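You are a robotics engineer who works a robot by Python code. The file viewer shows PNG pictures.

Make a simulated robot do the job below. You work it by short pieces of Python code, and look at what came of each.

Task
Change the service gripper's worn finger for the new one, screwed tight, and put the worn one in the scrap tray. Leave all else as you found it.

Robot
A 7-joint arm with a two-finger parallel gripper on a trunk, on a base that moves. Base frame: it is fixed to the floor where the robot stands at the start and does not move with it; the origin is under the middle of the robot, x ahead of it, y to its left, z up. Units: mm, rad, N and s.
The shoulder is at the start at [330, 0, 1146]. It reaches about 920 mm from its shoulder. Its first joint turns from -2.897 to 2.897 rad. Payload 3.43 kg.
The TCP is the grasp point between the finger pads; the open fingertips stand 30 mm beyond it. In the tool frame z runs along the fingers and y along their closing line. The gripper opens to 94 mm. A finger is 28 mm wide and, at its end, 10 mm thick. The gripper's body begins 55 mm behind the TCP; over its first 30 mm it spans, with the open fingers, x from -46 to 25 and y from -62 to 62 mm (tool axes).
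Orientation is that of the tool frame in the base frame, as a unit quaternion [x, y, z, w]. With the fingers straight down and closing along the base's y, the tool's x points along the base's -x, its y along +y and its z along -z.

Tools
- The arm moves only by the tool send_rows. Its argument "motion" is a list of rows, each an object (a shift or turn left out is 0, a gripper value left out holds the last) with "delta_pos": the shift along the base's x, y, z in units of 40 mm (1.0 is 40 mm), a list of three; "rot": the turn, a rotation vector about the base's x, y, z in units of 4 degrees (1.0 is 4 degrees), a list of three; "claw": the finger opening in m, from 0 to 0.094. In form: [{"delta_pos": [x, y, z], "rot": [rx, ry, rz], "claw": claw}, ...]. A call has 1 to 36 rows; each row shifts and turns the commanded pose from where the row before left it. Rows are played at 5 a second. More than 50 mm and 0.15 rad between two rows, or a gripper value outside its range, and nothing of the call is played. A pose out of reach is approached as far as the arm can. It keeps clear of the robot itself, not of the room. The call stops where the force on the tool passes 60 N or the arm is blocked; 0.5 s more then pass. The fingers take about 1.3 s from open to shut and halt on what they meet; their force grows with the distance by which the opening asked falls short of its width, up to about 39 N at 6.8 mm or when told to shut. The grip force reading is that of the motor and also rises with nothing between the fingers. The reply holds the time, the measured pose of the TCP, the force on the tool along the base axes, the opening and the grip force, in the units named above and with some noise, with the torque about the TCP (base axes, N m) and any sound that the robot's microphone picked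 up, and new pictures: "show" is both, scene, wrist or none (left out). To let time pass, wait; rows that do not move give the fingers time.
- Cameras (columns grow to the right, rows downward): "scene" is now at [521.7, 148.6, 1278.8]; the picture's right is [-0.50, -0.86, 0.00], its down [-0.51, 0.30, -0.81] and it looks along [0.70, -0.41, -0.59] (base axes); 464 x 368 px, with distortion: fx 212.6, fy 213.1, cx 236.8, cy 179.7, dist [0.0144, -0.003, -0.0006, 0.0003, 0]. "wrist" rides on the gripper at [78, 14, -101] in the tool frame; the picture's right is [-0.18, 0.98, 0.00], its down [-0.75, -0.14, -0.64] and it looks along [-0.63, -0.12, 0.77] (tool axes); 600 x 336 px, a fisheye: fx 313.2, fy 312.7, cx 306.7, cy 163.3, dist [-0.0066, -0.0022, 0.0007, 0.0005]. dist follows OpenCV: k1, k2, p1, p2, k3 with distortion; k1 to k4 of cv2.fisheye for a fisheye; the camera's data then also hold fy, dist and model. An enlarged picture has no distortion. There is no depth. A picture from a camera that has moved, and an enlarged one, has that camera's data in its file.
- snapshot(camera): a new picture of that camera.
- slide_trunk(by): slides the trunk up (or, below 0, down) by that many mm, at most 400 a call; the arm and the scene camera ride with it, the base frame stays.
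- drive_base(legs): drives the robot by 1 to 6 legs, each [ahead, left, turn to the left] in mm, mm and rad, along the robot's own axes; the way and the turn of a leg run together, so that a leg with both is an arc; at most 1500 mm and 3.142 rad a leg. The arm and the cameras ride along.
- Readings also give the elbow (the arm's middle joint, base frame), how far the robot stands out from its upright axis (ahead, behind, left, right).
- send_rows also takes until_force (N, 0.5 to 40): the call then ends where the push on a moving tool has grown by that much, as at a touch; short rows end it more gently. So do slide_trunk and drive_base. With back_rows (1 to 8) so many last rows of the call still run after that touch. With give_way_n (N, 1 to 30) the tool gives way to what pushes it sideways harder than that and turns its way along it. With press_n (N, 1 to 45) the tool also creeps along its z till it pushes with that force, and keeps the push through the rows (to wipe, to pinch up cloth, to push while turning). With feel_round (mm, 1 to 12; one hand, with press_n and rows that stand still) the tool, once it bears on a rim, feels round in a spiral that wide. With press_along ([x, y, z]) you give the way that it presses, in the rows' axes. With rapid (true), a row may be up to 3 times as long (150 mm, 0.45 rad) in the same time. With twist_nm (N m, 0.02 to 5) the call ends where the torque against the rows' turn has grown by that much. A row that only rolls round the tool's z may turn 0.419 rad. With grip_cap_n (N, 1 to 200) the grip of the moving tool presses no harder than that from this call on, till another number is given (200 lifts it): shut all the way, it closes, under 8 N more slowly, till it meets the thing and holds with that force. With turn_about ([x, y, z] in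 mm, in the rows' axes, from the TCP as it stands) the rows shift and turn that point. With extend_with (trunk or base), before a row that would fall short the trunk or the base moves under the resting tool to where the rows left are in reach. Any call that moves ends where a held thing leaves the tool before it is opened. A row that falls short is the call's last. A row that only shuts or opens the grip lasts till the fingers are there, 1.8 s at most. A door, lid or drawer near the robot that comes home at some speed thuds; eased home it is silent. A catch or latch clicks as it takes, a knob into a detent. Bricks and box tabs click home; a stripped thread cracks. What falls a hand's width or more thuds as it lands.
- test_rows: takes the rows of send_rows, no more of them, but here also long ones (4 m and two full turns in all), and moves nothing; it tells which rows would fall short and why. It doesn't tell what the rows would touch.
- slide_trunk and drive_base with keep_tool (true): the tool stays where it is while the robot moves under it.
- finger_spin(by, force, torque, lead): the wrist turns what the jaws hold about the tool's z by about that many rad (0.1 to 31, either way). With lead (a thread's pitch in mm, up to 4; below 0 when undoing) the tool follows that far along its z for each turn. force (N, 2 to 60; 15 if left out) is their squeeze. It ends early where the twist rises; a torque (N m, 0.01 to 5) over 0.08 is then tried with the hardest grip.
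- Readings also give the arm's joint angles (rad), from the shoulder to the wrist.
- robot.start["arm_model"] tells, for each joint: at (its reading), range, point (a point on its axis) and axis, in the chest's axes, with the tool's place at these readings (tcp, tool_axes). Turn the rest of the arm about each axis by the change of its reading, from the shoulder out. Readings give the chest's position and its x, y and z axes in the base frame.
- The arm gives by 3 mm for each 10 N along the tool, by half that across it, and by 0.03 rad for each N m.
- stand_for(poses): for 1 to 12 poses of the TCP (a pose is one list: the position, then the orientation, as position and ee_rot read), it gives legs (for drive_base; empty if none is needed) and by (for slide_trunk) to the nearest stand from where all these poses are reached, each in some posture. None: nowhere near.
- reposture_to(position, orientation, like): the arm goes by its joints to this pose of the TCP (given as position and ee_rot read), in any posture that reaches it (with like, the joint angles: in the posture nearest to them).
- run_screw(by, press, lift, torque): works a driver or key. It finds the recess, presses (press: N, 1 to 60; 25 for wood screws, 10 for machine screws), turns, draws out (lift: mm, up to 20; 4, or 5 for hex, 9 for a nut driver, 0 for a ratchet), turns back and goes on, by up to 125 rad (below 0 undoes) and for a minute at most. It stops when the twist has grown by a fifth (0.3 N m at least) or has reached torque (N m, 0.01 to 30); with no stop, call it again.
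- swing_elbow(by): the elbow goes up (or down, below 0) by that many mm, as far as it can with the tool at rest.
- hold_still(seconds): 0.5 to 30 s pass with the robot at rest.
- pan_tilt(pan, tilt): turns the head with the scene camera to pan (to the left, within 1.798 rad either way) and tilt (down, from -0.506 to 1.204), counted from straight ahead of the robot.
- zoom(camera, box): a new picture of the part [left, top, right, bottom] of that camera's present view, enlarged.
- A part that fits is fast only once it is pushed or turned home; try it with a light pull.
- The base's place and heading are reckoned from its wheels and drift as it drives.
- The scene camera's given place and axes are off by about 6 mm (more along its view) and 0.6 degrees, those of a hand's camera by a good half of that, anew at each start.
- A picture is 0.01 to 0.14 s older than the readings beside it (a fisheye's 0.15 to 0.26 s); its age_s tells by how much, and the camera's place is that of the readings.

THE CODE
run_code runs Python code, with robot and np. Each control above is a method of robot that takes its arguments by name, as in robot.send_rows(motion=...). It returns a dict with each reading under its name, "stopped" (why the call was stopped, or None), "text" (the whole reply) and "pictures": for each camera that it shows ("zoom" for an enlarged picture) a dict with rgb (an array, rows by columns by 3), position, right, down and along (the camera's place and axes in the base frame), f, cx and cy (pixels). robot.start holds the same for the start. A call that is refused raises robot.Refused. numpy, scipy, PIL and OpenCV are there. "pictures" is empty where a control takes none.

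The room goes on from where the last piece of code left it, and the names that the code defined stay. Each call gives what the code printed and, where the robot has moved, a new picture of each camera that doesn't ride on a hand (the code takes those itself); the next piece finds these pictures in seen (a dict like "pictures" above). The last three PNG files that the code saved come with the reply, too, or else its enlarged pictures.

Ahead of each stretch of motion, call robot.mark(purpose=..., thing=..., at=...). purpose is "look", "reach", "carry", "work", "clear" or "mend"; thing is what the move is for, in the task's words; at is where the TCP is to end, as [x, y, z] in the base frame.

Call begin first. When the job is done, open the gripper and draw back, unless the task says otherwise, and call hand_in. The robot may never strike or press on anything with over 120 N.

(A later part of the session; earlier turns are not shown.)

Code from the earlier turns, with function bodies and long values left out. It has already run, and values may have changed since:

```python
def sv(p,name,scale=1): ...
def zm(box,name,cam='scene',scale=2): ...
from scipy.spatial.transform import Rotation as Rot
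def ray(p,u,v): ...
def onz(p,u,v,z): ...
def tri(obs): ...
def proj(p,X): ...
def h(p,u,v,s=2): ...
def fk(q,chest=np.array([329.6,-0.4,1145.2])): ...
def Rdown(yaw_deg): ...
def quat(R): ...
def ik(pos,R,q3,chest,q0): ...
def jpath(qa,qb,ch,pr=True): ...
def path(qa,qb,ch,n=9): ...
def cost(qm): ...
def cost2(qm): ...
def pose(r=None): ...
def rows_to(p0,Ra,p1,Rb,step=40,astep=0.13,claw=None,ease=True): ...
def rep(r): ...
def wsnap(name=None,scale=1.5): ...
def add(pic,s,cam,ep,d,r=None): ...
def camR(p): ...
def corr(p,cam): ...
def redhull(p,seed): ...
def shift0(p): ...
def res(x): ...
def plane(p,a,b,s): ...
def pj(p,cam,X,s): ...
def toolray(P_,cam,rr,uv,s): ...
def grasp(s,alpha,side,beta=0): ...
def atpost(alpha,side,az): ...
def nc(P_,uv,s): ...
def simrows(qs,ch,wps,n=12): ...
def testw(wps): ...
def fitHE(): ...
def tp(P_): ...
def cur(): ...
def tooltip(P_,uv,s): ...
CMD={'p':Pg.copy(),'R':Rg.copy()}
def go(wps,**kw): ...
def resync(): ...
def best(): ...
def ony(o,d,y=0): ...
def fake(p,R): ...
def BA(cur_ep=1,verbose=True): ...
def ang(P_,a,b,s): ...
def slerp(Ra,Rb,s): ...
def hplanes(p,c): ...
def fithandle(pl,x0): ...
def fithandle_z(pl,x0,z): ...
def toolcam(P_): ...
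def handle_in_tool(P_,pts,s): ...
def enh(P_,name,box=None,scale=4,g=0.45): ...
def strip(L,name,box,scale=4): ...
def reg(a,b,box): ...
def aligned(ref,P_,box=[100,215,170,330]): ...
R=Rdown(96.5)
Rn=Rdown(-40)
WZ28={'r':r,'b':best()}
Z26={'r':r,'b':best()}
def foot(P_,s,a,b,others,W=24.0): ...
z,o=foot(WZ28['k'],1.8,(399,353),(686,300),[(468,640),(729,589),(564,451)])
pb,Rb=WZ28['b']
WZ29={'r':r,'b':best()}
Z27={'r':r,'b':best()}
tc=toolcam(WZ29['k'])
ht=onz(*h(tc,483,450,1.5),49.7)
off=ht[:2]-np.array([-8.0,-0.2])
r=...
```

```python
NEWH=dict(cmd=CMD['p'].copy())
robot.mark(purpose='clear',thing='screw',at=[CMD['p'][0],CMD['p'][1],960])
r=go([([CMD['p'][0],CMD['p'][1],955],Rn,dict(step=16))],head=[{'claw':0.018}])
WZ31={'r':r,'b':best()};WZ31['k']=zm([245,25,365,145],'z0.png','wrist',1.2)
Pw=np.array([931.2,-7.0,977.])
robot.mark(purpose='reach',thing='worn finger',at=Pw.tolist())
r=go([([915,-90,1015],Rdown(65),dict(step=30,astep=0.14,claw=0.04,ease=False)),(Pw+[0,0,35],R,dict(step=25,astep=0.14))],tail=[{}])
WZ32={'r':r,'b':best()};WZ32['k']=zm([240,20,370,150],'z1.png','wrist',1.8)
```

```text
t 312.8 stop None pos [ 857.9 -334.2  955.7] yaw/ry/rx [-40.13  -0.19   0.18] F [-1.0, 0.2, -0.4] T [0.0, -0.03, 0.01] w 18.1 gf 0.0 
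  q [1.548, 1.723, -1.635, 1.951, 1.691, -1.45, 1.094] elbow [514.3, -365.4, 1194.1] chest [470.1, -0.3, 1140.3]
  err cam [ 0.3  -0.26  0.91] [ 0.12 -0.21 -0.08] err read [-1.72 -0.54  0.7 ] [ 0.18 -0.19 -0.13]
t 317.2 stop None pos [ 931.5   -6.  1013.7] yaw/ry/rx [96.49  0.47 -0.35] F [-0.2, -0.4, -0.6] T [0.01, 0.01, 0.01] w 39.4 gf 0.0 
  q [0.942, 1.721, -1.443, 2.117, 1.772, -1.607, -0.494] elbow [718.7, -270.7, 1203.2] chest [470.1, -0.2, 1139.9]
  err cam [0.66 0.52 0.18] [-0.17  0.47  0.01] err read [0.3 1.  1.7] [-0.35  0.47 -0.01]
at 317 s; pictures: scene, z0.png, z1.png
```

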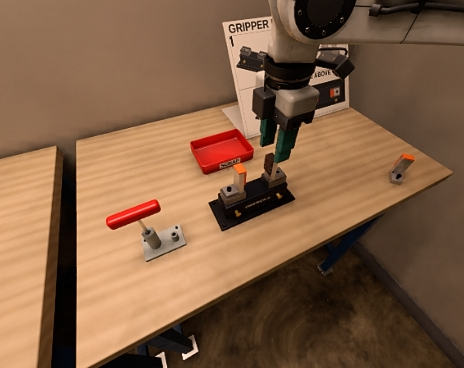

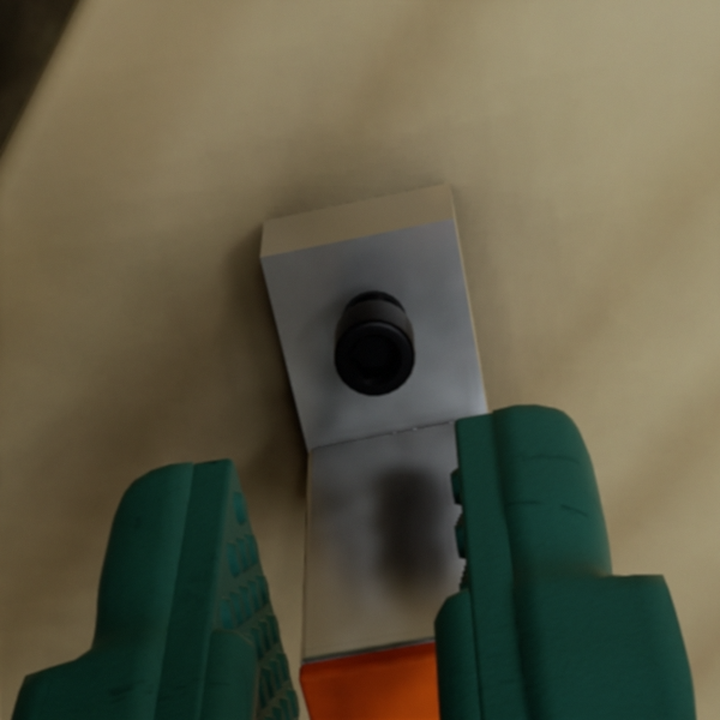

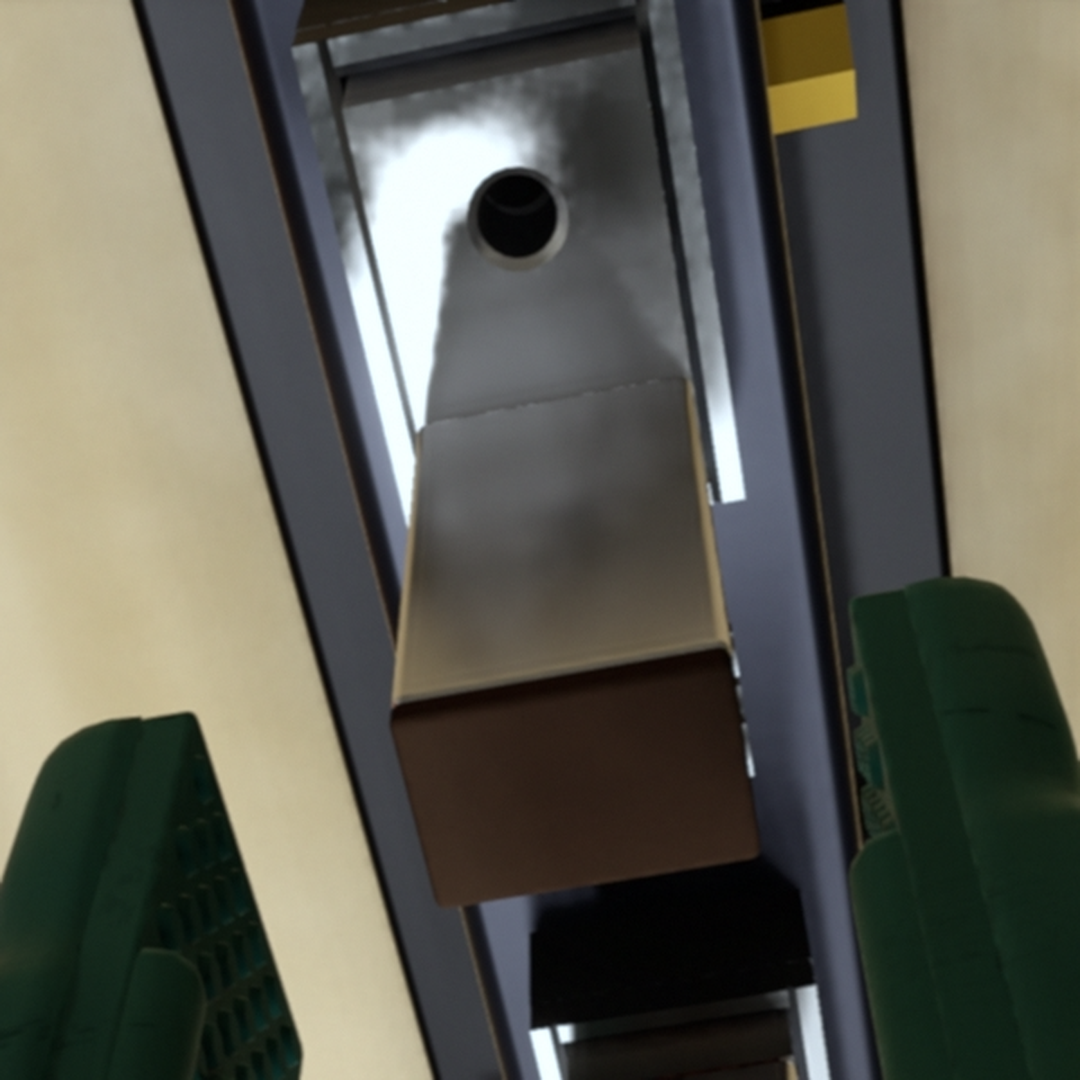

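```python
z,o=foot(WZ32['k'],1.8,(343,110),(641,45),[(518,218),(417,432),(691,378)])
tc=toolcam(WZ32['k']);top=np.array([onz(*h(tc,*uv,1.8),z-53.3) for uv in [(391,722),(729,668),(437,908),(760,855)]]);print(top,top.mean(0))
CMD['R']=Rot.from_rotvec([-0.2,0.35,0],degrees=True).as_matrix()@CMD['R'];CMD['p']=CMD['p']+[0.3,0.5,0.8]
c=top.mean(0)
Pw=CMD['p']+CMD['R']@[c[0]+1.5,c[1],c[2]-8.5]
r=go([(Pw,R,dict(step=10,claw=0.034))],tail=[{}])
WZ33={'r':r,'b':best()};WZ33['k']=zm([230,20,380,175],'z1.png','wrist',1.8)
```

```text
z 94.13 ends [ 30.57 -11.39  94.13] [30.91 12.61 94.13] yaw in tool -0.81
[array([19.85,  0.63, 94.13]), array([  3.87, -11.44,  94.13]), array([ 4.15, 12.54, 94.13])]
[[  4.86 -10.66  40.83]
 [  4.6   12.71  40.83]
 [-10.53 -10.84  40.83]
 [-10.43  12.86  40.83]] [-2.87  1.02 40.83]
t 318.4 stop None pos [930.1  -6.2 980.5] yaw/ry/rx [96.49 -0.15  0.17] F [0.6, -0.5, -0.2] T [0.02, -0.05, -0.04] w 33.7 gf 0.0 
  q [0.949, 1.669, -1.501, 2.15, 1.688, -1.573, -0.478] elbow [717.7, -278.5, 1176.6] chest [470.2, -0.2, 1139.9]
  err cam [ 0.91 -0.18 -1.57] [ 0.02 -0.16  0.09] err read [-0.04 -0.84  0.03] [ 0.17 -0.15 -0.01]
at 318 s; pictures: scene, z1.png
```

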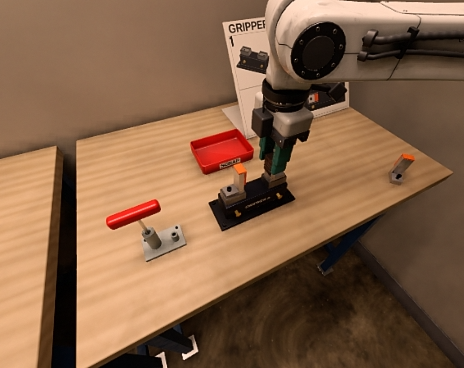

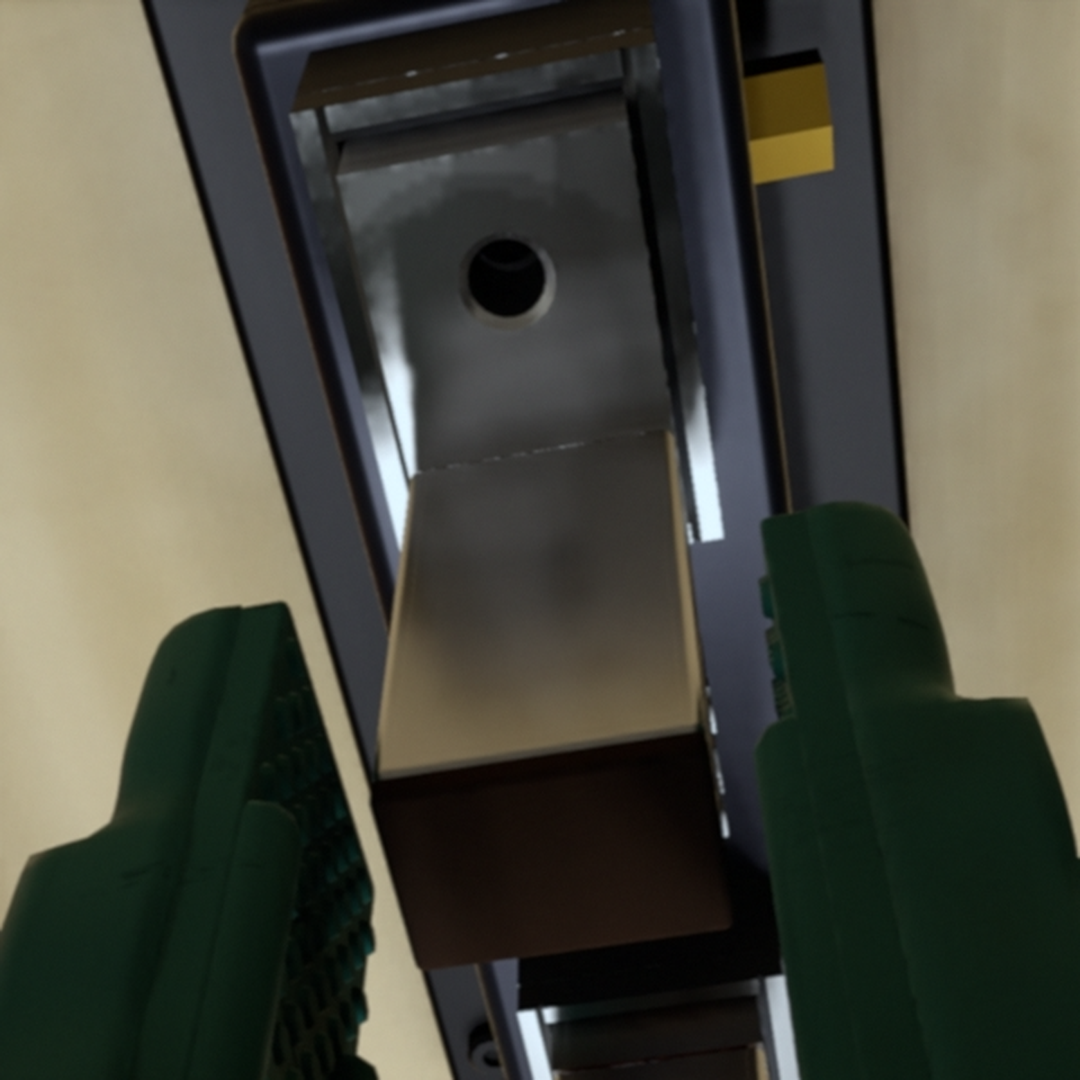

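```python
z,o=foot(WZ33['k'],1.8,(338,179),(630,117),[(507,280),(410,478),(672,429)])
r=go([],head=[{'claw':0.0},{},{}])
WORN=dict(cmd=CMD['p'].copy(),b=best(),q=r['joint angles'])
WZ34={'r':r,'b':best()};WZ34['k']=zm([230,20,380,175],'z0.png','wrist',1.8)
if 20<r['width']<25:
    robot.mark(purpose='carry',thing='worn finger',at=[1095,65,918])
    r=go([(Pw+[0,0,18],R,dict(step=4))],until_force=8,tail=[{},{}])
WZ35={'r':r,'b':best()};WZ35['k']=zm([230,20,380,175],'z1.png','wrist',1.2)
Z29={'r':r,'b':best()};Z29['g']=zm([250,150,300,195],'z2.png')
```

```text
z 63.03 ends [ 33.02 -11.55  63.03] [33.34 12.44 63.03] yaw in tool -0.75
[array([22.49,  0.27, 63.03]), array([  6.8 , -11.76,  63.03]), array([ 7.  , 11.9 , 63.03])]
t 319.8 stop None pos [930.4  -6.4 980.5] yaw/ry/rx [96.49 -0.15  0.17] F [0.1, -0.3, 0.3] T [0.03, -0.01, 0.02] w 23.4 gf 38.6 
  q [0.949, 1.669, -1.501, 2.149, 1.688, -1.574, -0.48] elbow [717.7, -278.5, 1176.6] chest [470.1, -0.2, 1139.9]
mean force: [0.08, -0.1, -0.06]
  err cam [ 1.22 -0.26 -1.46] [ 0.03 -0.16  0.08] err read [ 0.26 -1.04  0.03] [ 0.17 -0.15 -0.01]
t 321.6 stop None pos [929.2  -6.  997.1] yaw/ry/rx [96.49 -0.15  0.17] F [-0.6, -0.1, -0.7] T [-0.04, 0.01, -0.01] w 23.4 gf 39.1 
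  q [0.949, 1.696, -1.471, 2.14, 1.728, -1.583, -0.483] elbow [717.0, -275.4, 1193.6] chest [470.2, -0.0, 1140.4]
mean force: [0.2, 0.25, -0.6]
  err cam [ 0.52 -0.41 -0.34] [ 0.12 -0.12  0.1 ] err read [-0.94 -0.64 -1.37] [ 0.17 -0.15 -0.01]
at 322 s; pictures: scene, z0.png, z1.png, z2.png
```

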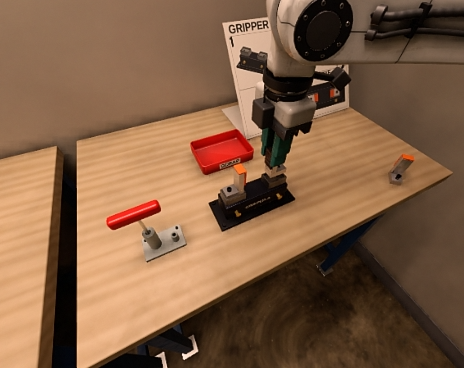

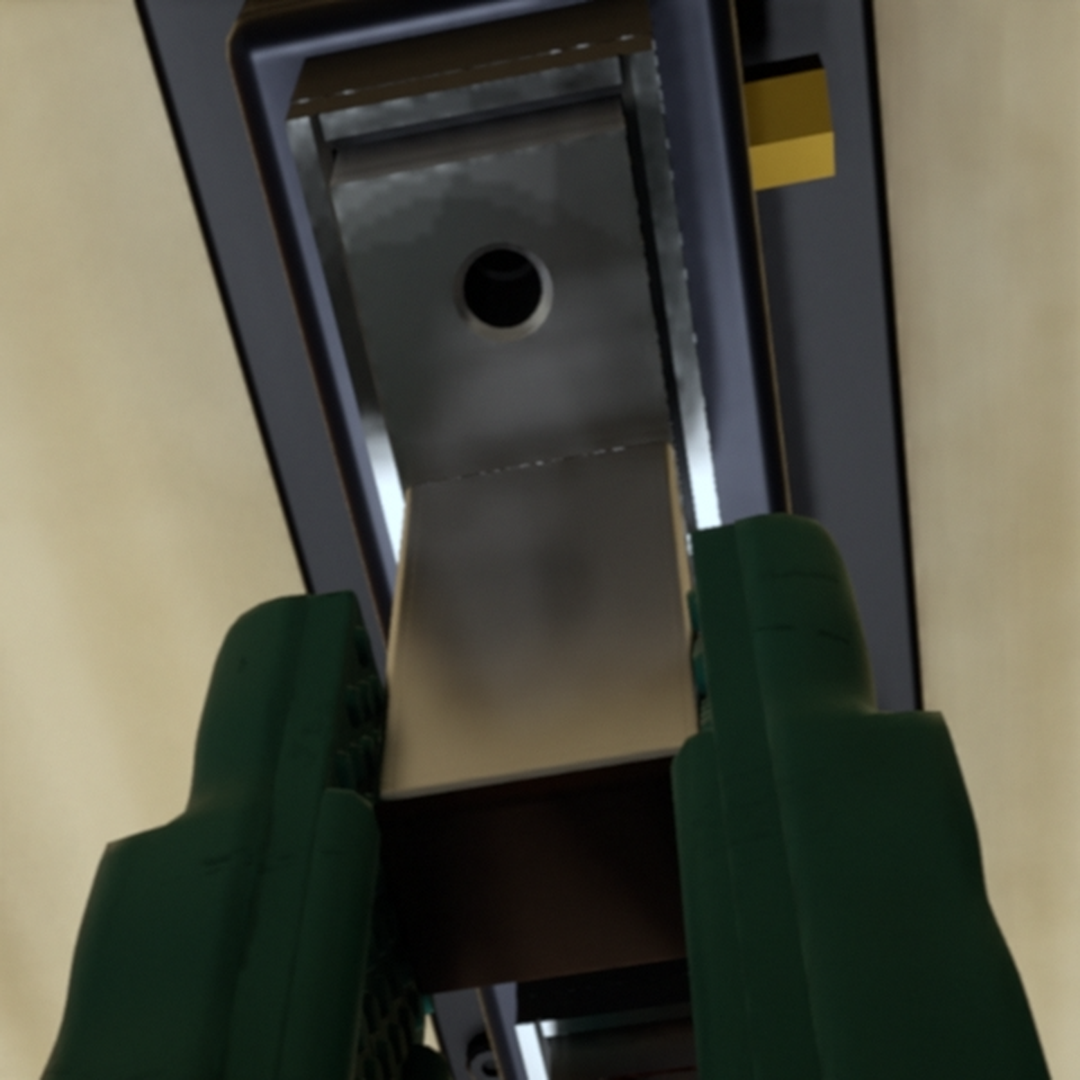

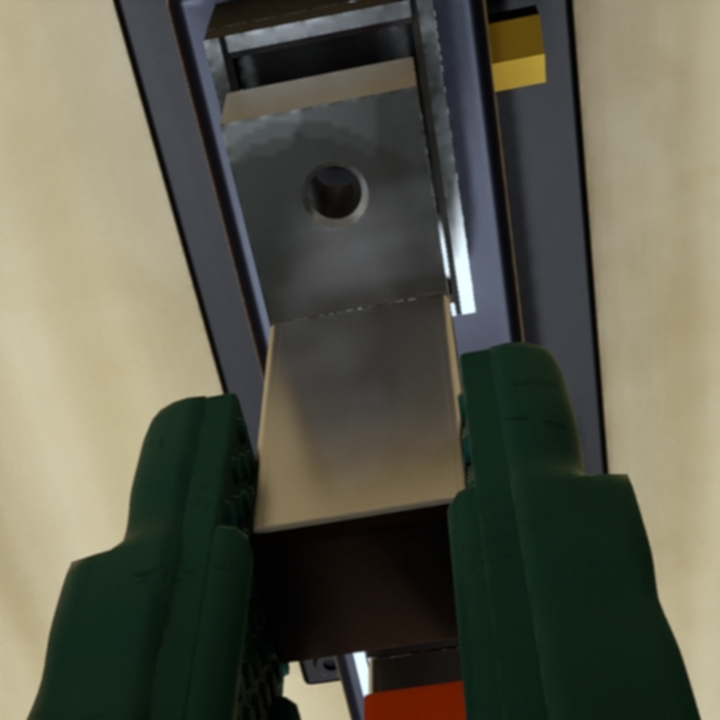

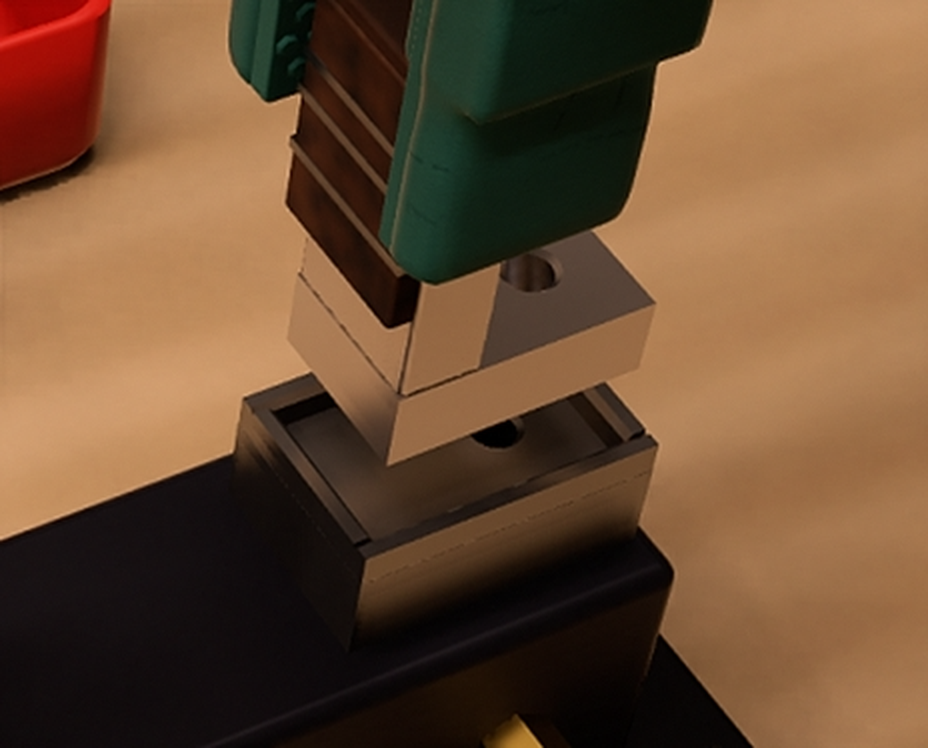

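```python
r=go([([1098,60,985],R,dict(step=28)),([1098,60,930],R,dict(step=16))])
r=go([([1098,60,908],R,dict(step=2.5,ease=False))],until_force=3)
Z30={'r':r,'b':best()};Z30['g']=zm([250,150,300,195],'z1.png')
Z30['t']=zm([180,110,265,180],'z2.png')
```

```text
t 324.6 stop None pos [1098.2   58.6  929.4] yaw/ry/rx [96.49 -0.15  0.17] F [-0.2, 1.0, -0.7] T [0.02, 0.02, 0.03] w 23.4 gf 38.9 
  q [0.489, 1.595, -1.613, 1.401, 1.6, -1.529, -0.77] elbow [815.3, -142.3, 1145.1] chest [469.9, 0.5, 1139.0]
  err cam [ 1.28 -0.68 -0.58] [ 0.12 -0.14  0.12] err read [ 0.2 -1.4 -0.6] [ 0.17 -0.15 -0.01]
t 326.6 stop stopped in row 7: the force on the tool changed by as much as was asked; the commanded pose now lies on the row's line, as far along as the tool got pos [1098.8   59.2  919. ] yaw/ry/rx [96.49 -0.15  0.17] F [-0.5, 0.3, -0.4] T [-0.05, -0.03, 0.0] w 23.4 gf 39.3 
  q [0.487, 1.576, -1.62, 1.398, 1.583, -1.52, -0.771] elbow [816.5, -137.4, 1139.6] chest [469.9, 0.5, 1138.9]
  err cam [ 1.12 -0.95  9.98] [ 0.01 -0.15  0.17] err read [ 0.8 -0.8 11. ] [ 0.17 -0.15 -0.01]
at 327 s; pictures: scene, z1.png, z2.png
```

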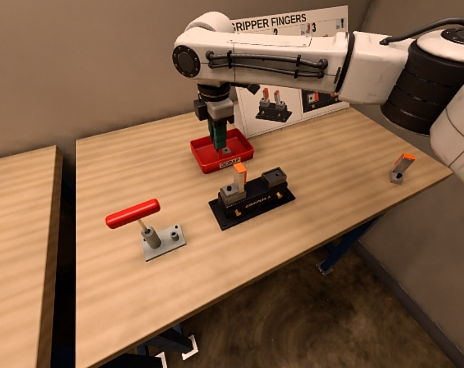

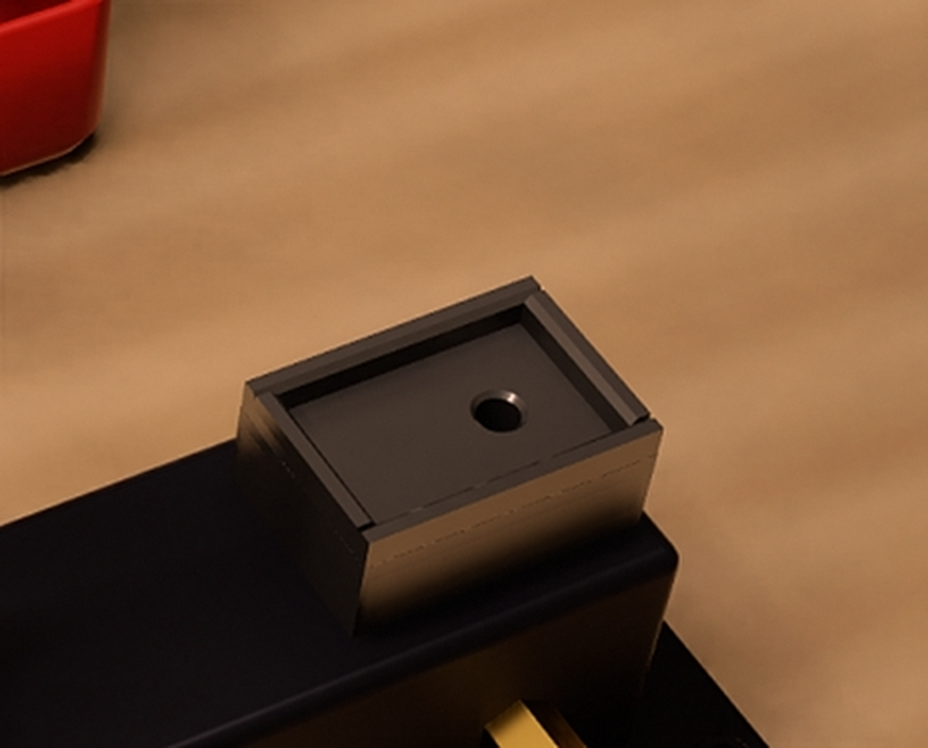

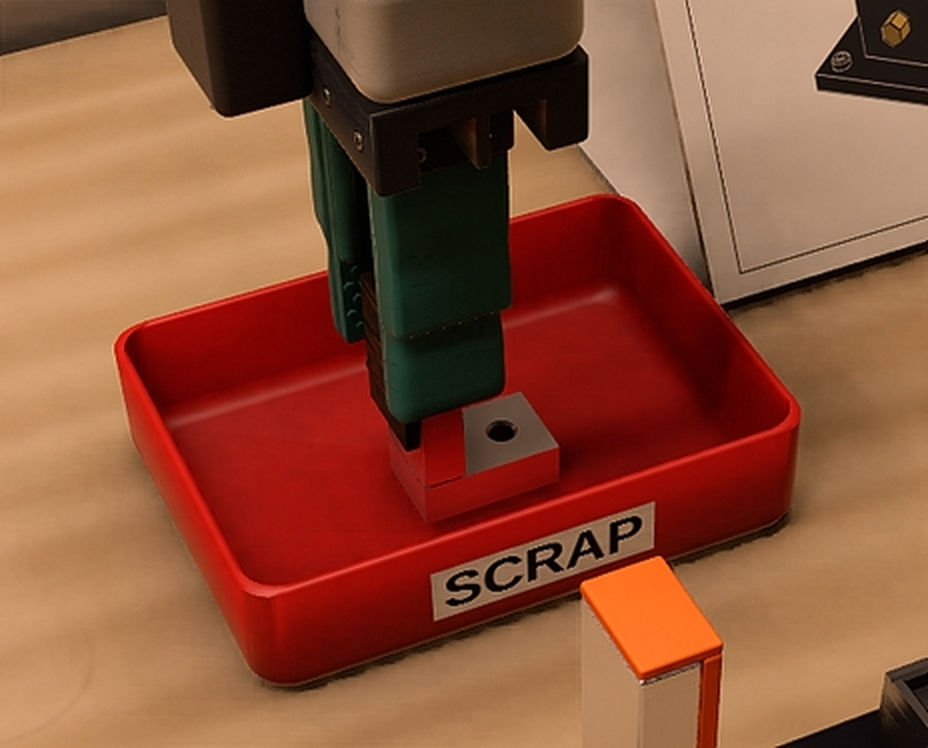

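```python
robot.mark(purpose='clear',thing='worn finger',at=[1098,59,965])
r=go([([CMD['p'][0],CMD['p'][1],965],None,dict(step=16))],head=[{'claw':0.04}])
Pn=np.array([882.7,-353.2,916.]);Rn=Rdown(-40.3)
robot.mark(purpose='reach',thing='new finger',at=Pn.tolist())
r=go([(Pn+[0,0,38],Rn,dict(step=30,astep=0.14))],tail=[{}])
WZ36={'r':r,'b':best()};WZ36['k']=zm([235,5,375,150],'z1.png','wrist',1.8)
```

```text
t 328.7 stop None pos [1097.5   58.4  965.2] yaw/ry/rx [96.49 -0.15  0.17] F [0.7, -0.2, -0.7] T [-0.04, -0.01, 0.01] w 40.4 gf 0.0 
  q [0.49, 1.628, -1.557, 1.401, 1.625, -1.592, -0.77] elbow [813.1, -143.2, 1159.6] chest [469.9, 0.5, 1139.0]
  err cam [-1.56 -0.5  -0.45] [-0.03 -0.06  0.04] err read [-1.46 -0.72  0.2 ] [ 0.08 -0.   -0.09]
t 333.1 stop None pos [ 881.9 -352.8  953.8] yaw/ry/rx [-40.35  -0.22  -0.08] F [-0.3, 0.5, 0.4] T [-0.01, -0.02, -0.01] w 40.4 gf 0.0 
  q [1.492, 1.639, -1.593, 1.831, 1.627, -1.529, 1.045] elbow [538.0, -365.4, 1168.3] chest [469.6, 0.1, 1145.7]
  err cam [1.46 0.78 0.58] [-0.01 -0.25 -0.1 ] err read [-0.8  0.4 -0.2] [-0.08 -0.22 -0.05]
at 333 s; pictures: scene, z1.png
```

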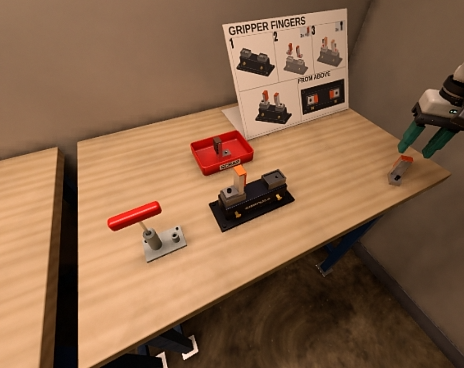

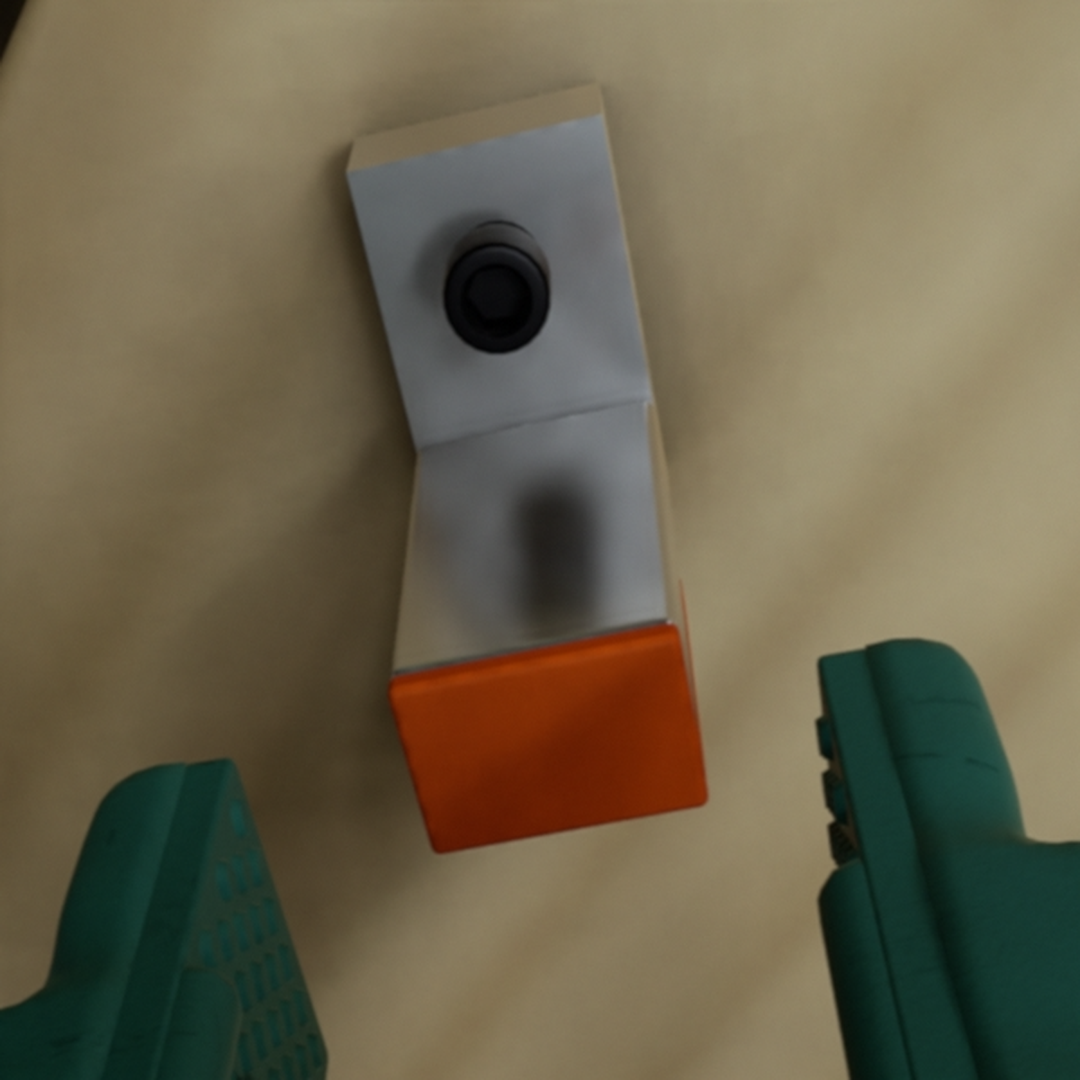

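```python
print('worn in grip');zw,ow=foot(WZ34['k'],1.8,(330,188),(626,130),[(504,291),(406,489),(672,440)])
print('new');z,o=foot(WZ36['k'],1.8,(347,173),(605,114),[(416,451),(653,398)])
mid=(o[0]+o[1])/2;midw=(ow[1]+ow[2])/2;d_=mid-midw;print(d_)
r=go([(CMD['p']+CMD['R']@[d_[0],d_[1],38],Rn,dict(step=10,claw=0.034))],tail=[{}])
WZ37={'r':r,'b':best()};WZ37['k']=zm([230,20,380,175],'z1.png','wrist',1.8)
```

```text
worn in grip
z 60.69 ends [ 33.14 -11.99  60.69] [33.11 12.01 60.69] yaw in tool 0.07
[array([22.47,  0.04, 60.69]), array([  6.91, -11.97,  60.69]), array([ 7.05, 11.79, 60.69])]
new
z 99.52 ends [ 34.26 -12.72  99.52] [34.74 11.27 99.52] yaw in tool -1.15
[array([  8.12, -12.34,  99.52]), array([ 8.92, 11.6 , 99.52])]
[ 1.54 -0.28 38.83]
t 334.5 stop None pos [ 880.4 -350.8  915.2] yaw/ry/rx [-40.35  -0.22  -0.08] F [0.1, 0.4, 0.2] T [-0.01, -0.01, 0.02] w 34.4 gf 0.0 
  q [1.496, 1.578, -1.646, 1.84, 1.555, -1.494, 1.051] elbow [535.4, -365.8, 1144.5] chest [469.6, 0.1, 1145.7]
  err cam [ 0.81  0.07 -0.69] [-0.13 -0.15 -0.12] err read [-0.94  1.61 -0.8 ] [-0.08 -0.22 -0.05]
at 335 s; pictures: scene, z1.png
```

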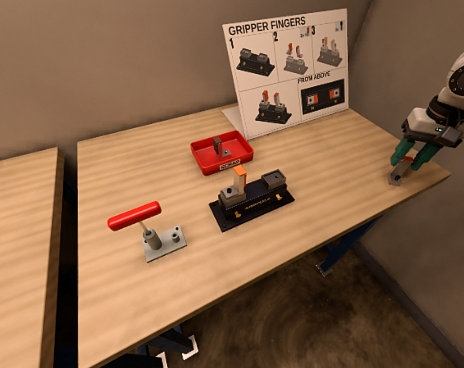

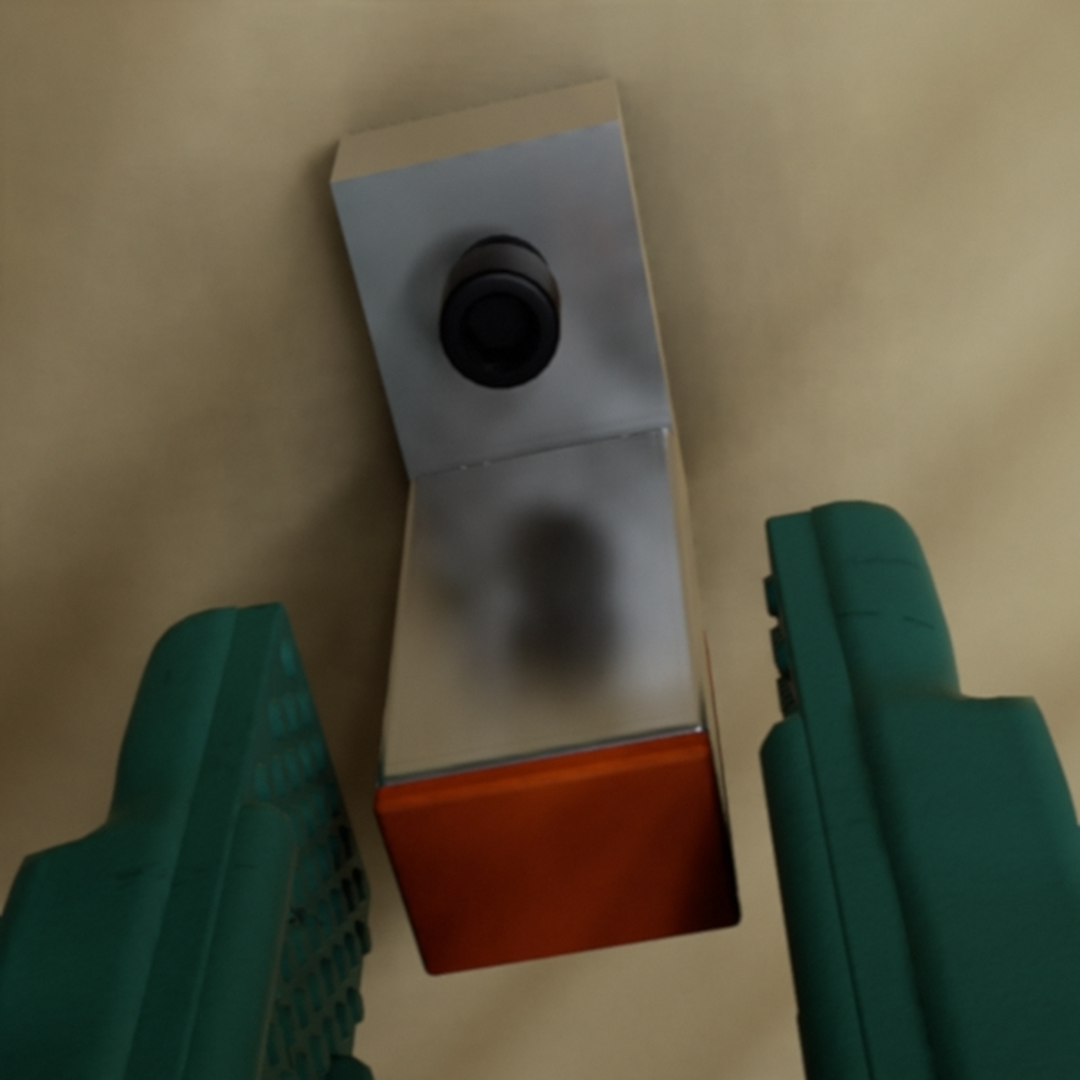

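```python
r=go([],head=[{'claw':0.0},{}])
Pw=WORN['cmd'];print(Pw)
if 20<r['width']<25:
    robot.mark(purpose='carry',thing='new finger',at=Pw.tolist())
    r=go([(CMD['p']+[0,0,25],Rn,dict(step=10)),([922,-70,1012],Rdown(80),dict(step=22,astep=0.125,ease=False)),(Pw+[0,0,18],R,dict(step=14))],tail=[{}])
WZ38={'r':r,'b':best()};WZ38['k']=zm([230,20,380,175],'z1.png','wrist',1.8)
Z31={'r':r,'b':best()};Z31['g']=zm([250,150,300,195],'z2.png')
sv(WZ35['k'],'z0.png',1.8)
```

```text
t 335.5 stop None pos [ 881.1 -351.9  916.2] yaw/ry/rx [-40.35  -0.07  -0.15] F [-0.6, -0.1, 0.0] T [0.03, 0.0, -0.01] w 23.6 gf 39.2 
  q [1.494, 1.578, -1.644, 1.838, 1.557, -1.496, 1.051] elbow [536.7, -367.1, 1145.1] chest [469.6, 0.1, 1145.7]
mean force: [-0.26, -0.03, -0.04]
  err cam [ 1.24  0.69 -0.18] [-0.16 -0.22 -0.03] err read [-0.24  0.51  0.2 ] [-0.15 -0.07 -0.05]
[930.14  -5.36 980.47]
t 341.5 stop None pos [930.6  -5.9 998.9] yaw/ry/rx [96.49  0.   -0.  ] F [-1.0, 0.1, -0.8] T [0.0, -0.01, 0.06] w 23.6 gf 38.8 
  q [0.944, 1.66, -1.457, 2.14, 1.705, -1.616, -0.48] elbow [717.6, -277.7, 1182.5] chest [471.8, 0.5, 1145.4]
  err cam [ 0.7  -0.97 -2.69] [ 0.09 -0.04  0.02] err read [ 0.46 -0.54  0.43] [ 0.    0.   -0.01]
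at 341 s; pictures: scene, z1.png, z2.png, z0.png
```

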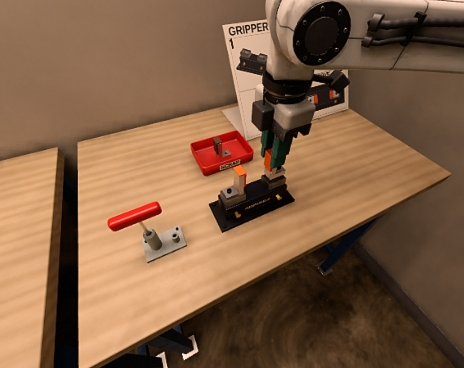

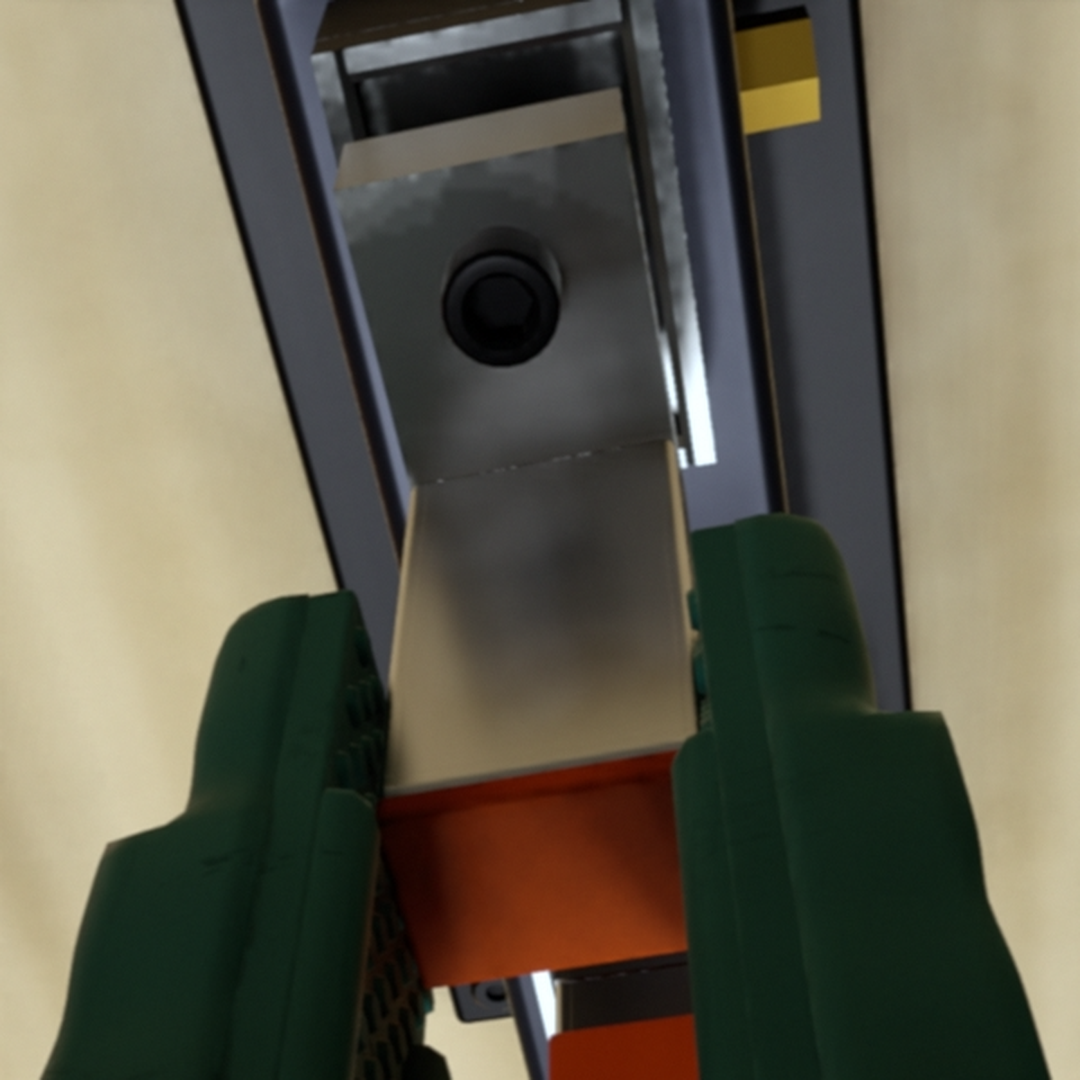

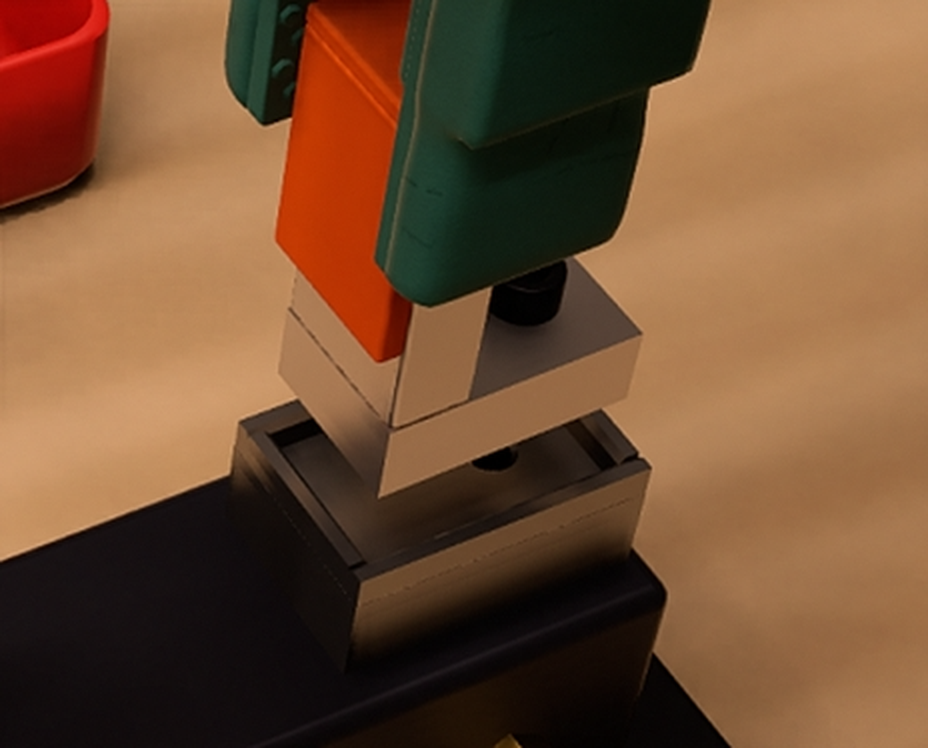

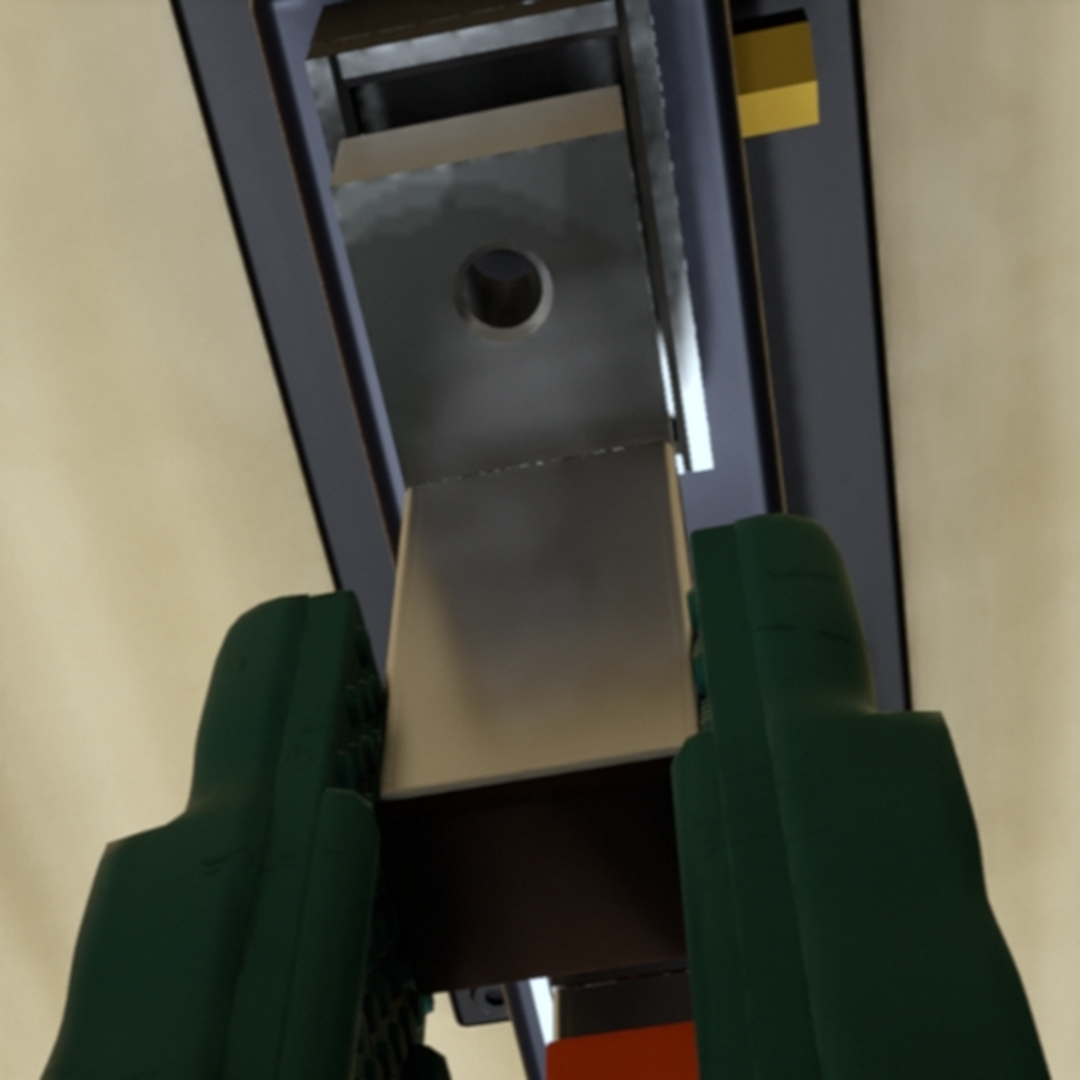

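```python
p0=CMD['p']+R@[0.7,0.3,5]
r=go([(p0,R,dict(step=5)),(p0+[0,0,-18],R,dict(step=1.8,ease=False))],until_force=7)
WZ39={'r':r,'b':best()};WZ39['k']=zm([230,20,380,175],'z1.png','wrist',1.8)
Z32={'r':r,'b':best()};Z32['g']=zm([255,150,297,188],'z2.png')
print(best()[0],WORN['b'][0])
```

```text
t 344.5 stop stopped in row 13: the force on the tool changed by as much as was asked; the commanded pose now lies on the row's line, as far along as the tool got pos [928.5  -5.9 982. ] yaw/ry/rx [96.49 -0.16  0.01] F [1.8, -0.8, 0.1] T [-0.07, -0.11, -0.04] w 23.6 gf 38.4 
  q [0.948, 1.632, -1.489, 2.15, 1.663, -1.606, -0.475] elbow [717.4, -278.4, 1172.1] chest [471.8, 0.5, 1145.3]
  err cam [ 0.86 -0.01  6.58] [-0.01 -0.17  0.07] err read [-1.42  0.19  6.53] [ 0.01 -0.16 -0.01]
[929.64  -6.   982.03] [930.88  -6.01 979.76]
at 345 s; pictures: scene, z1.png, z2.png
```

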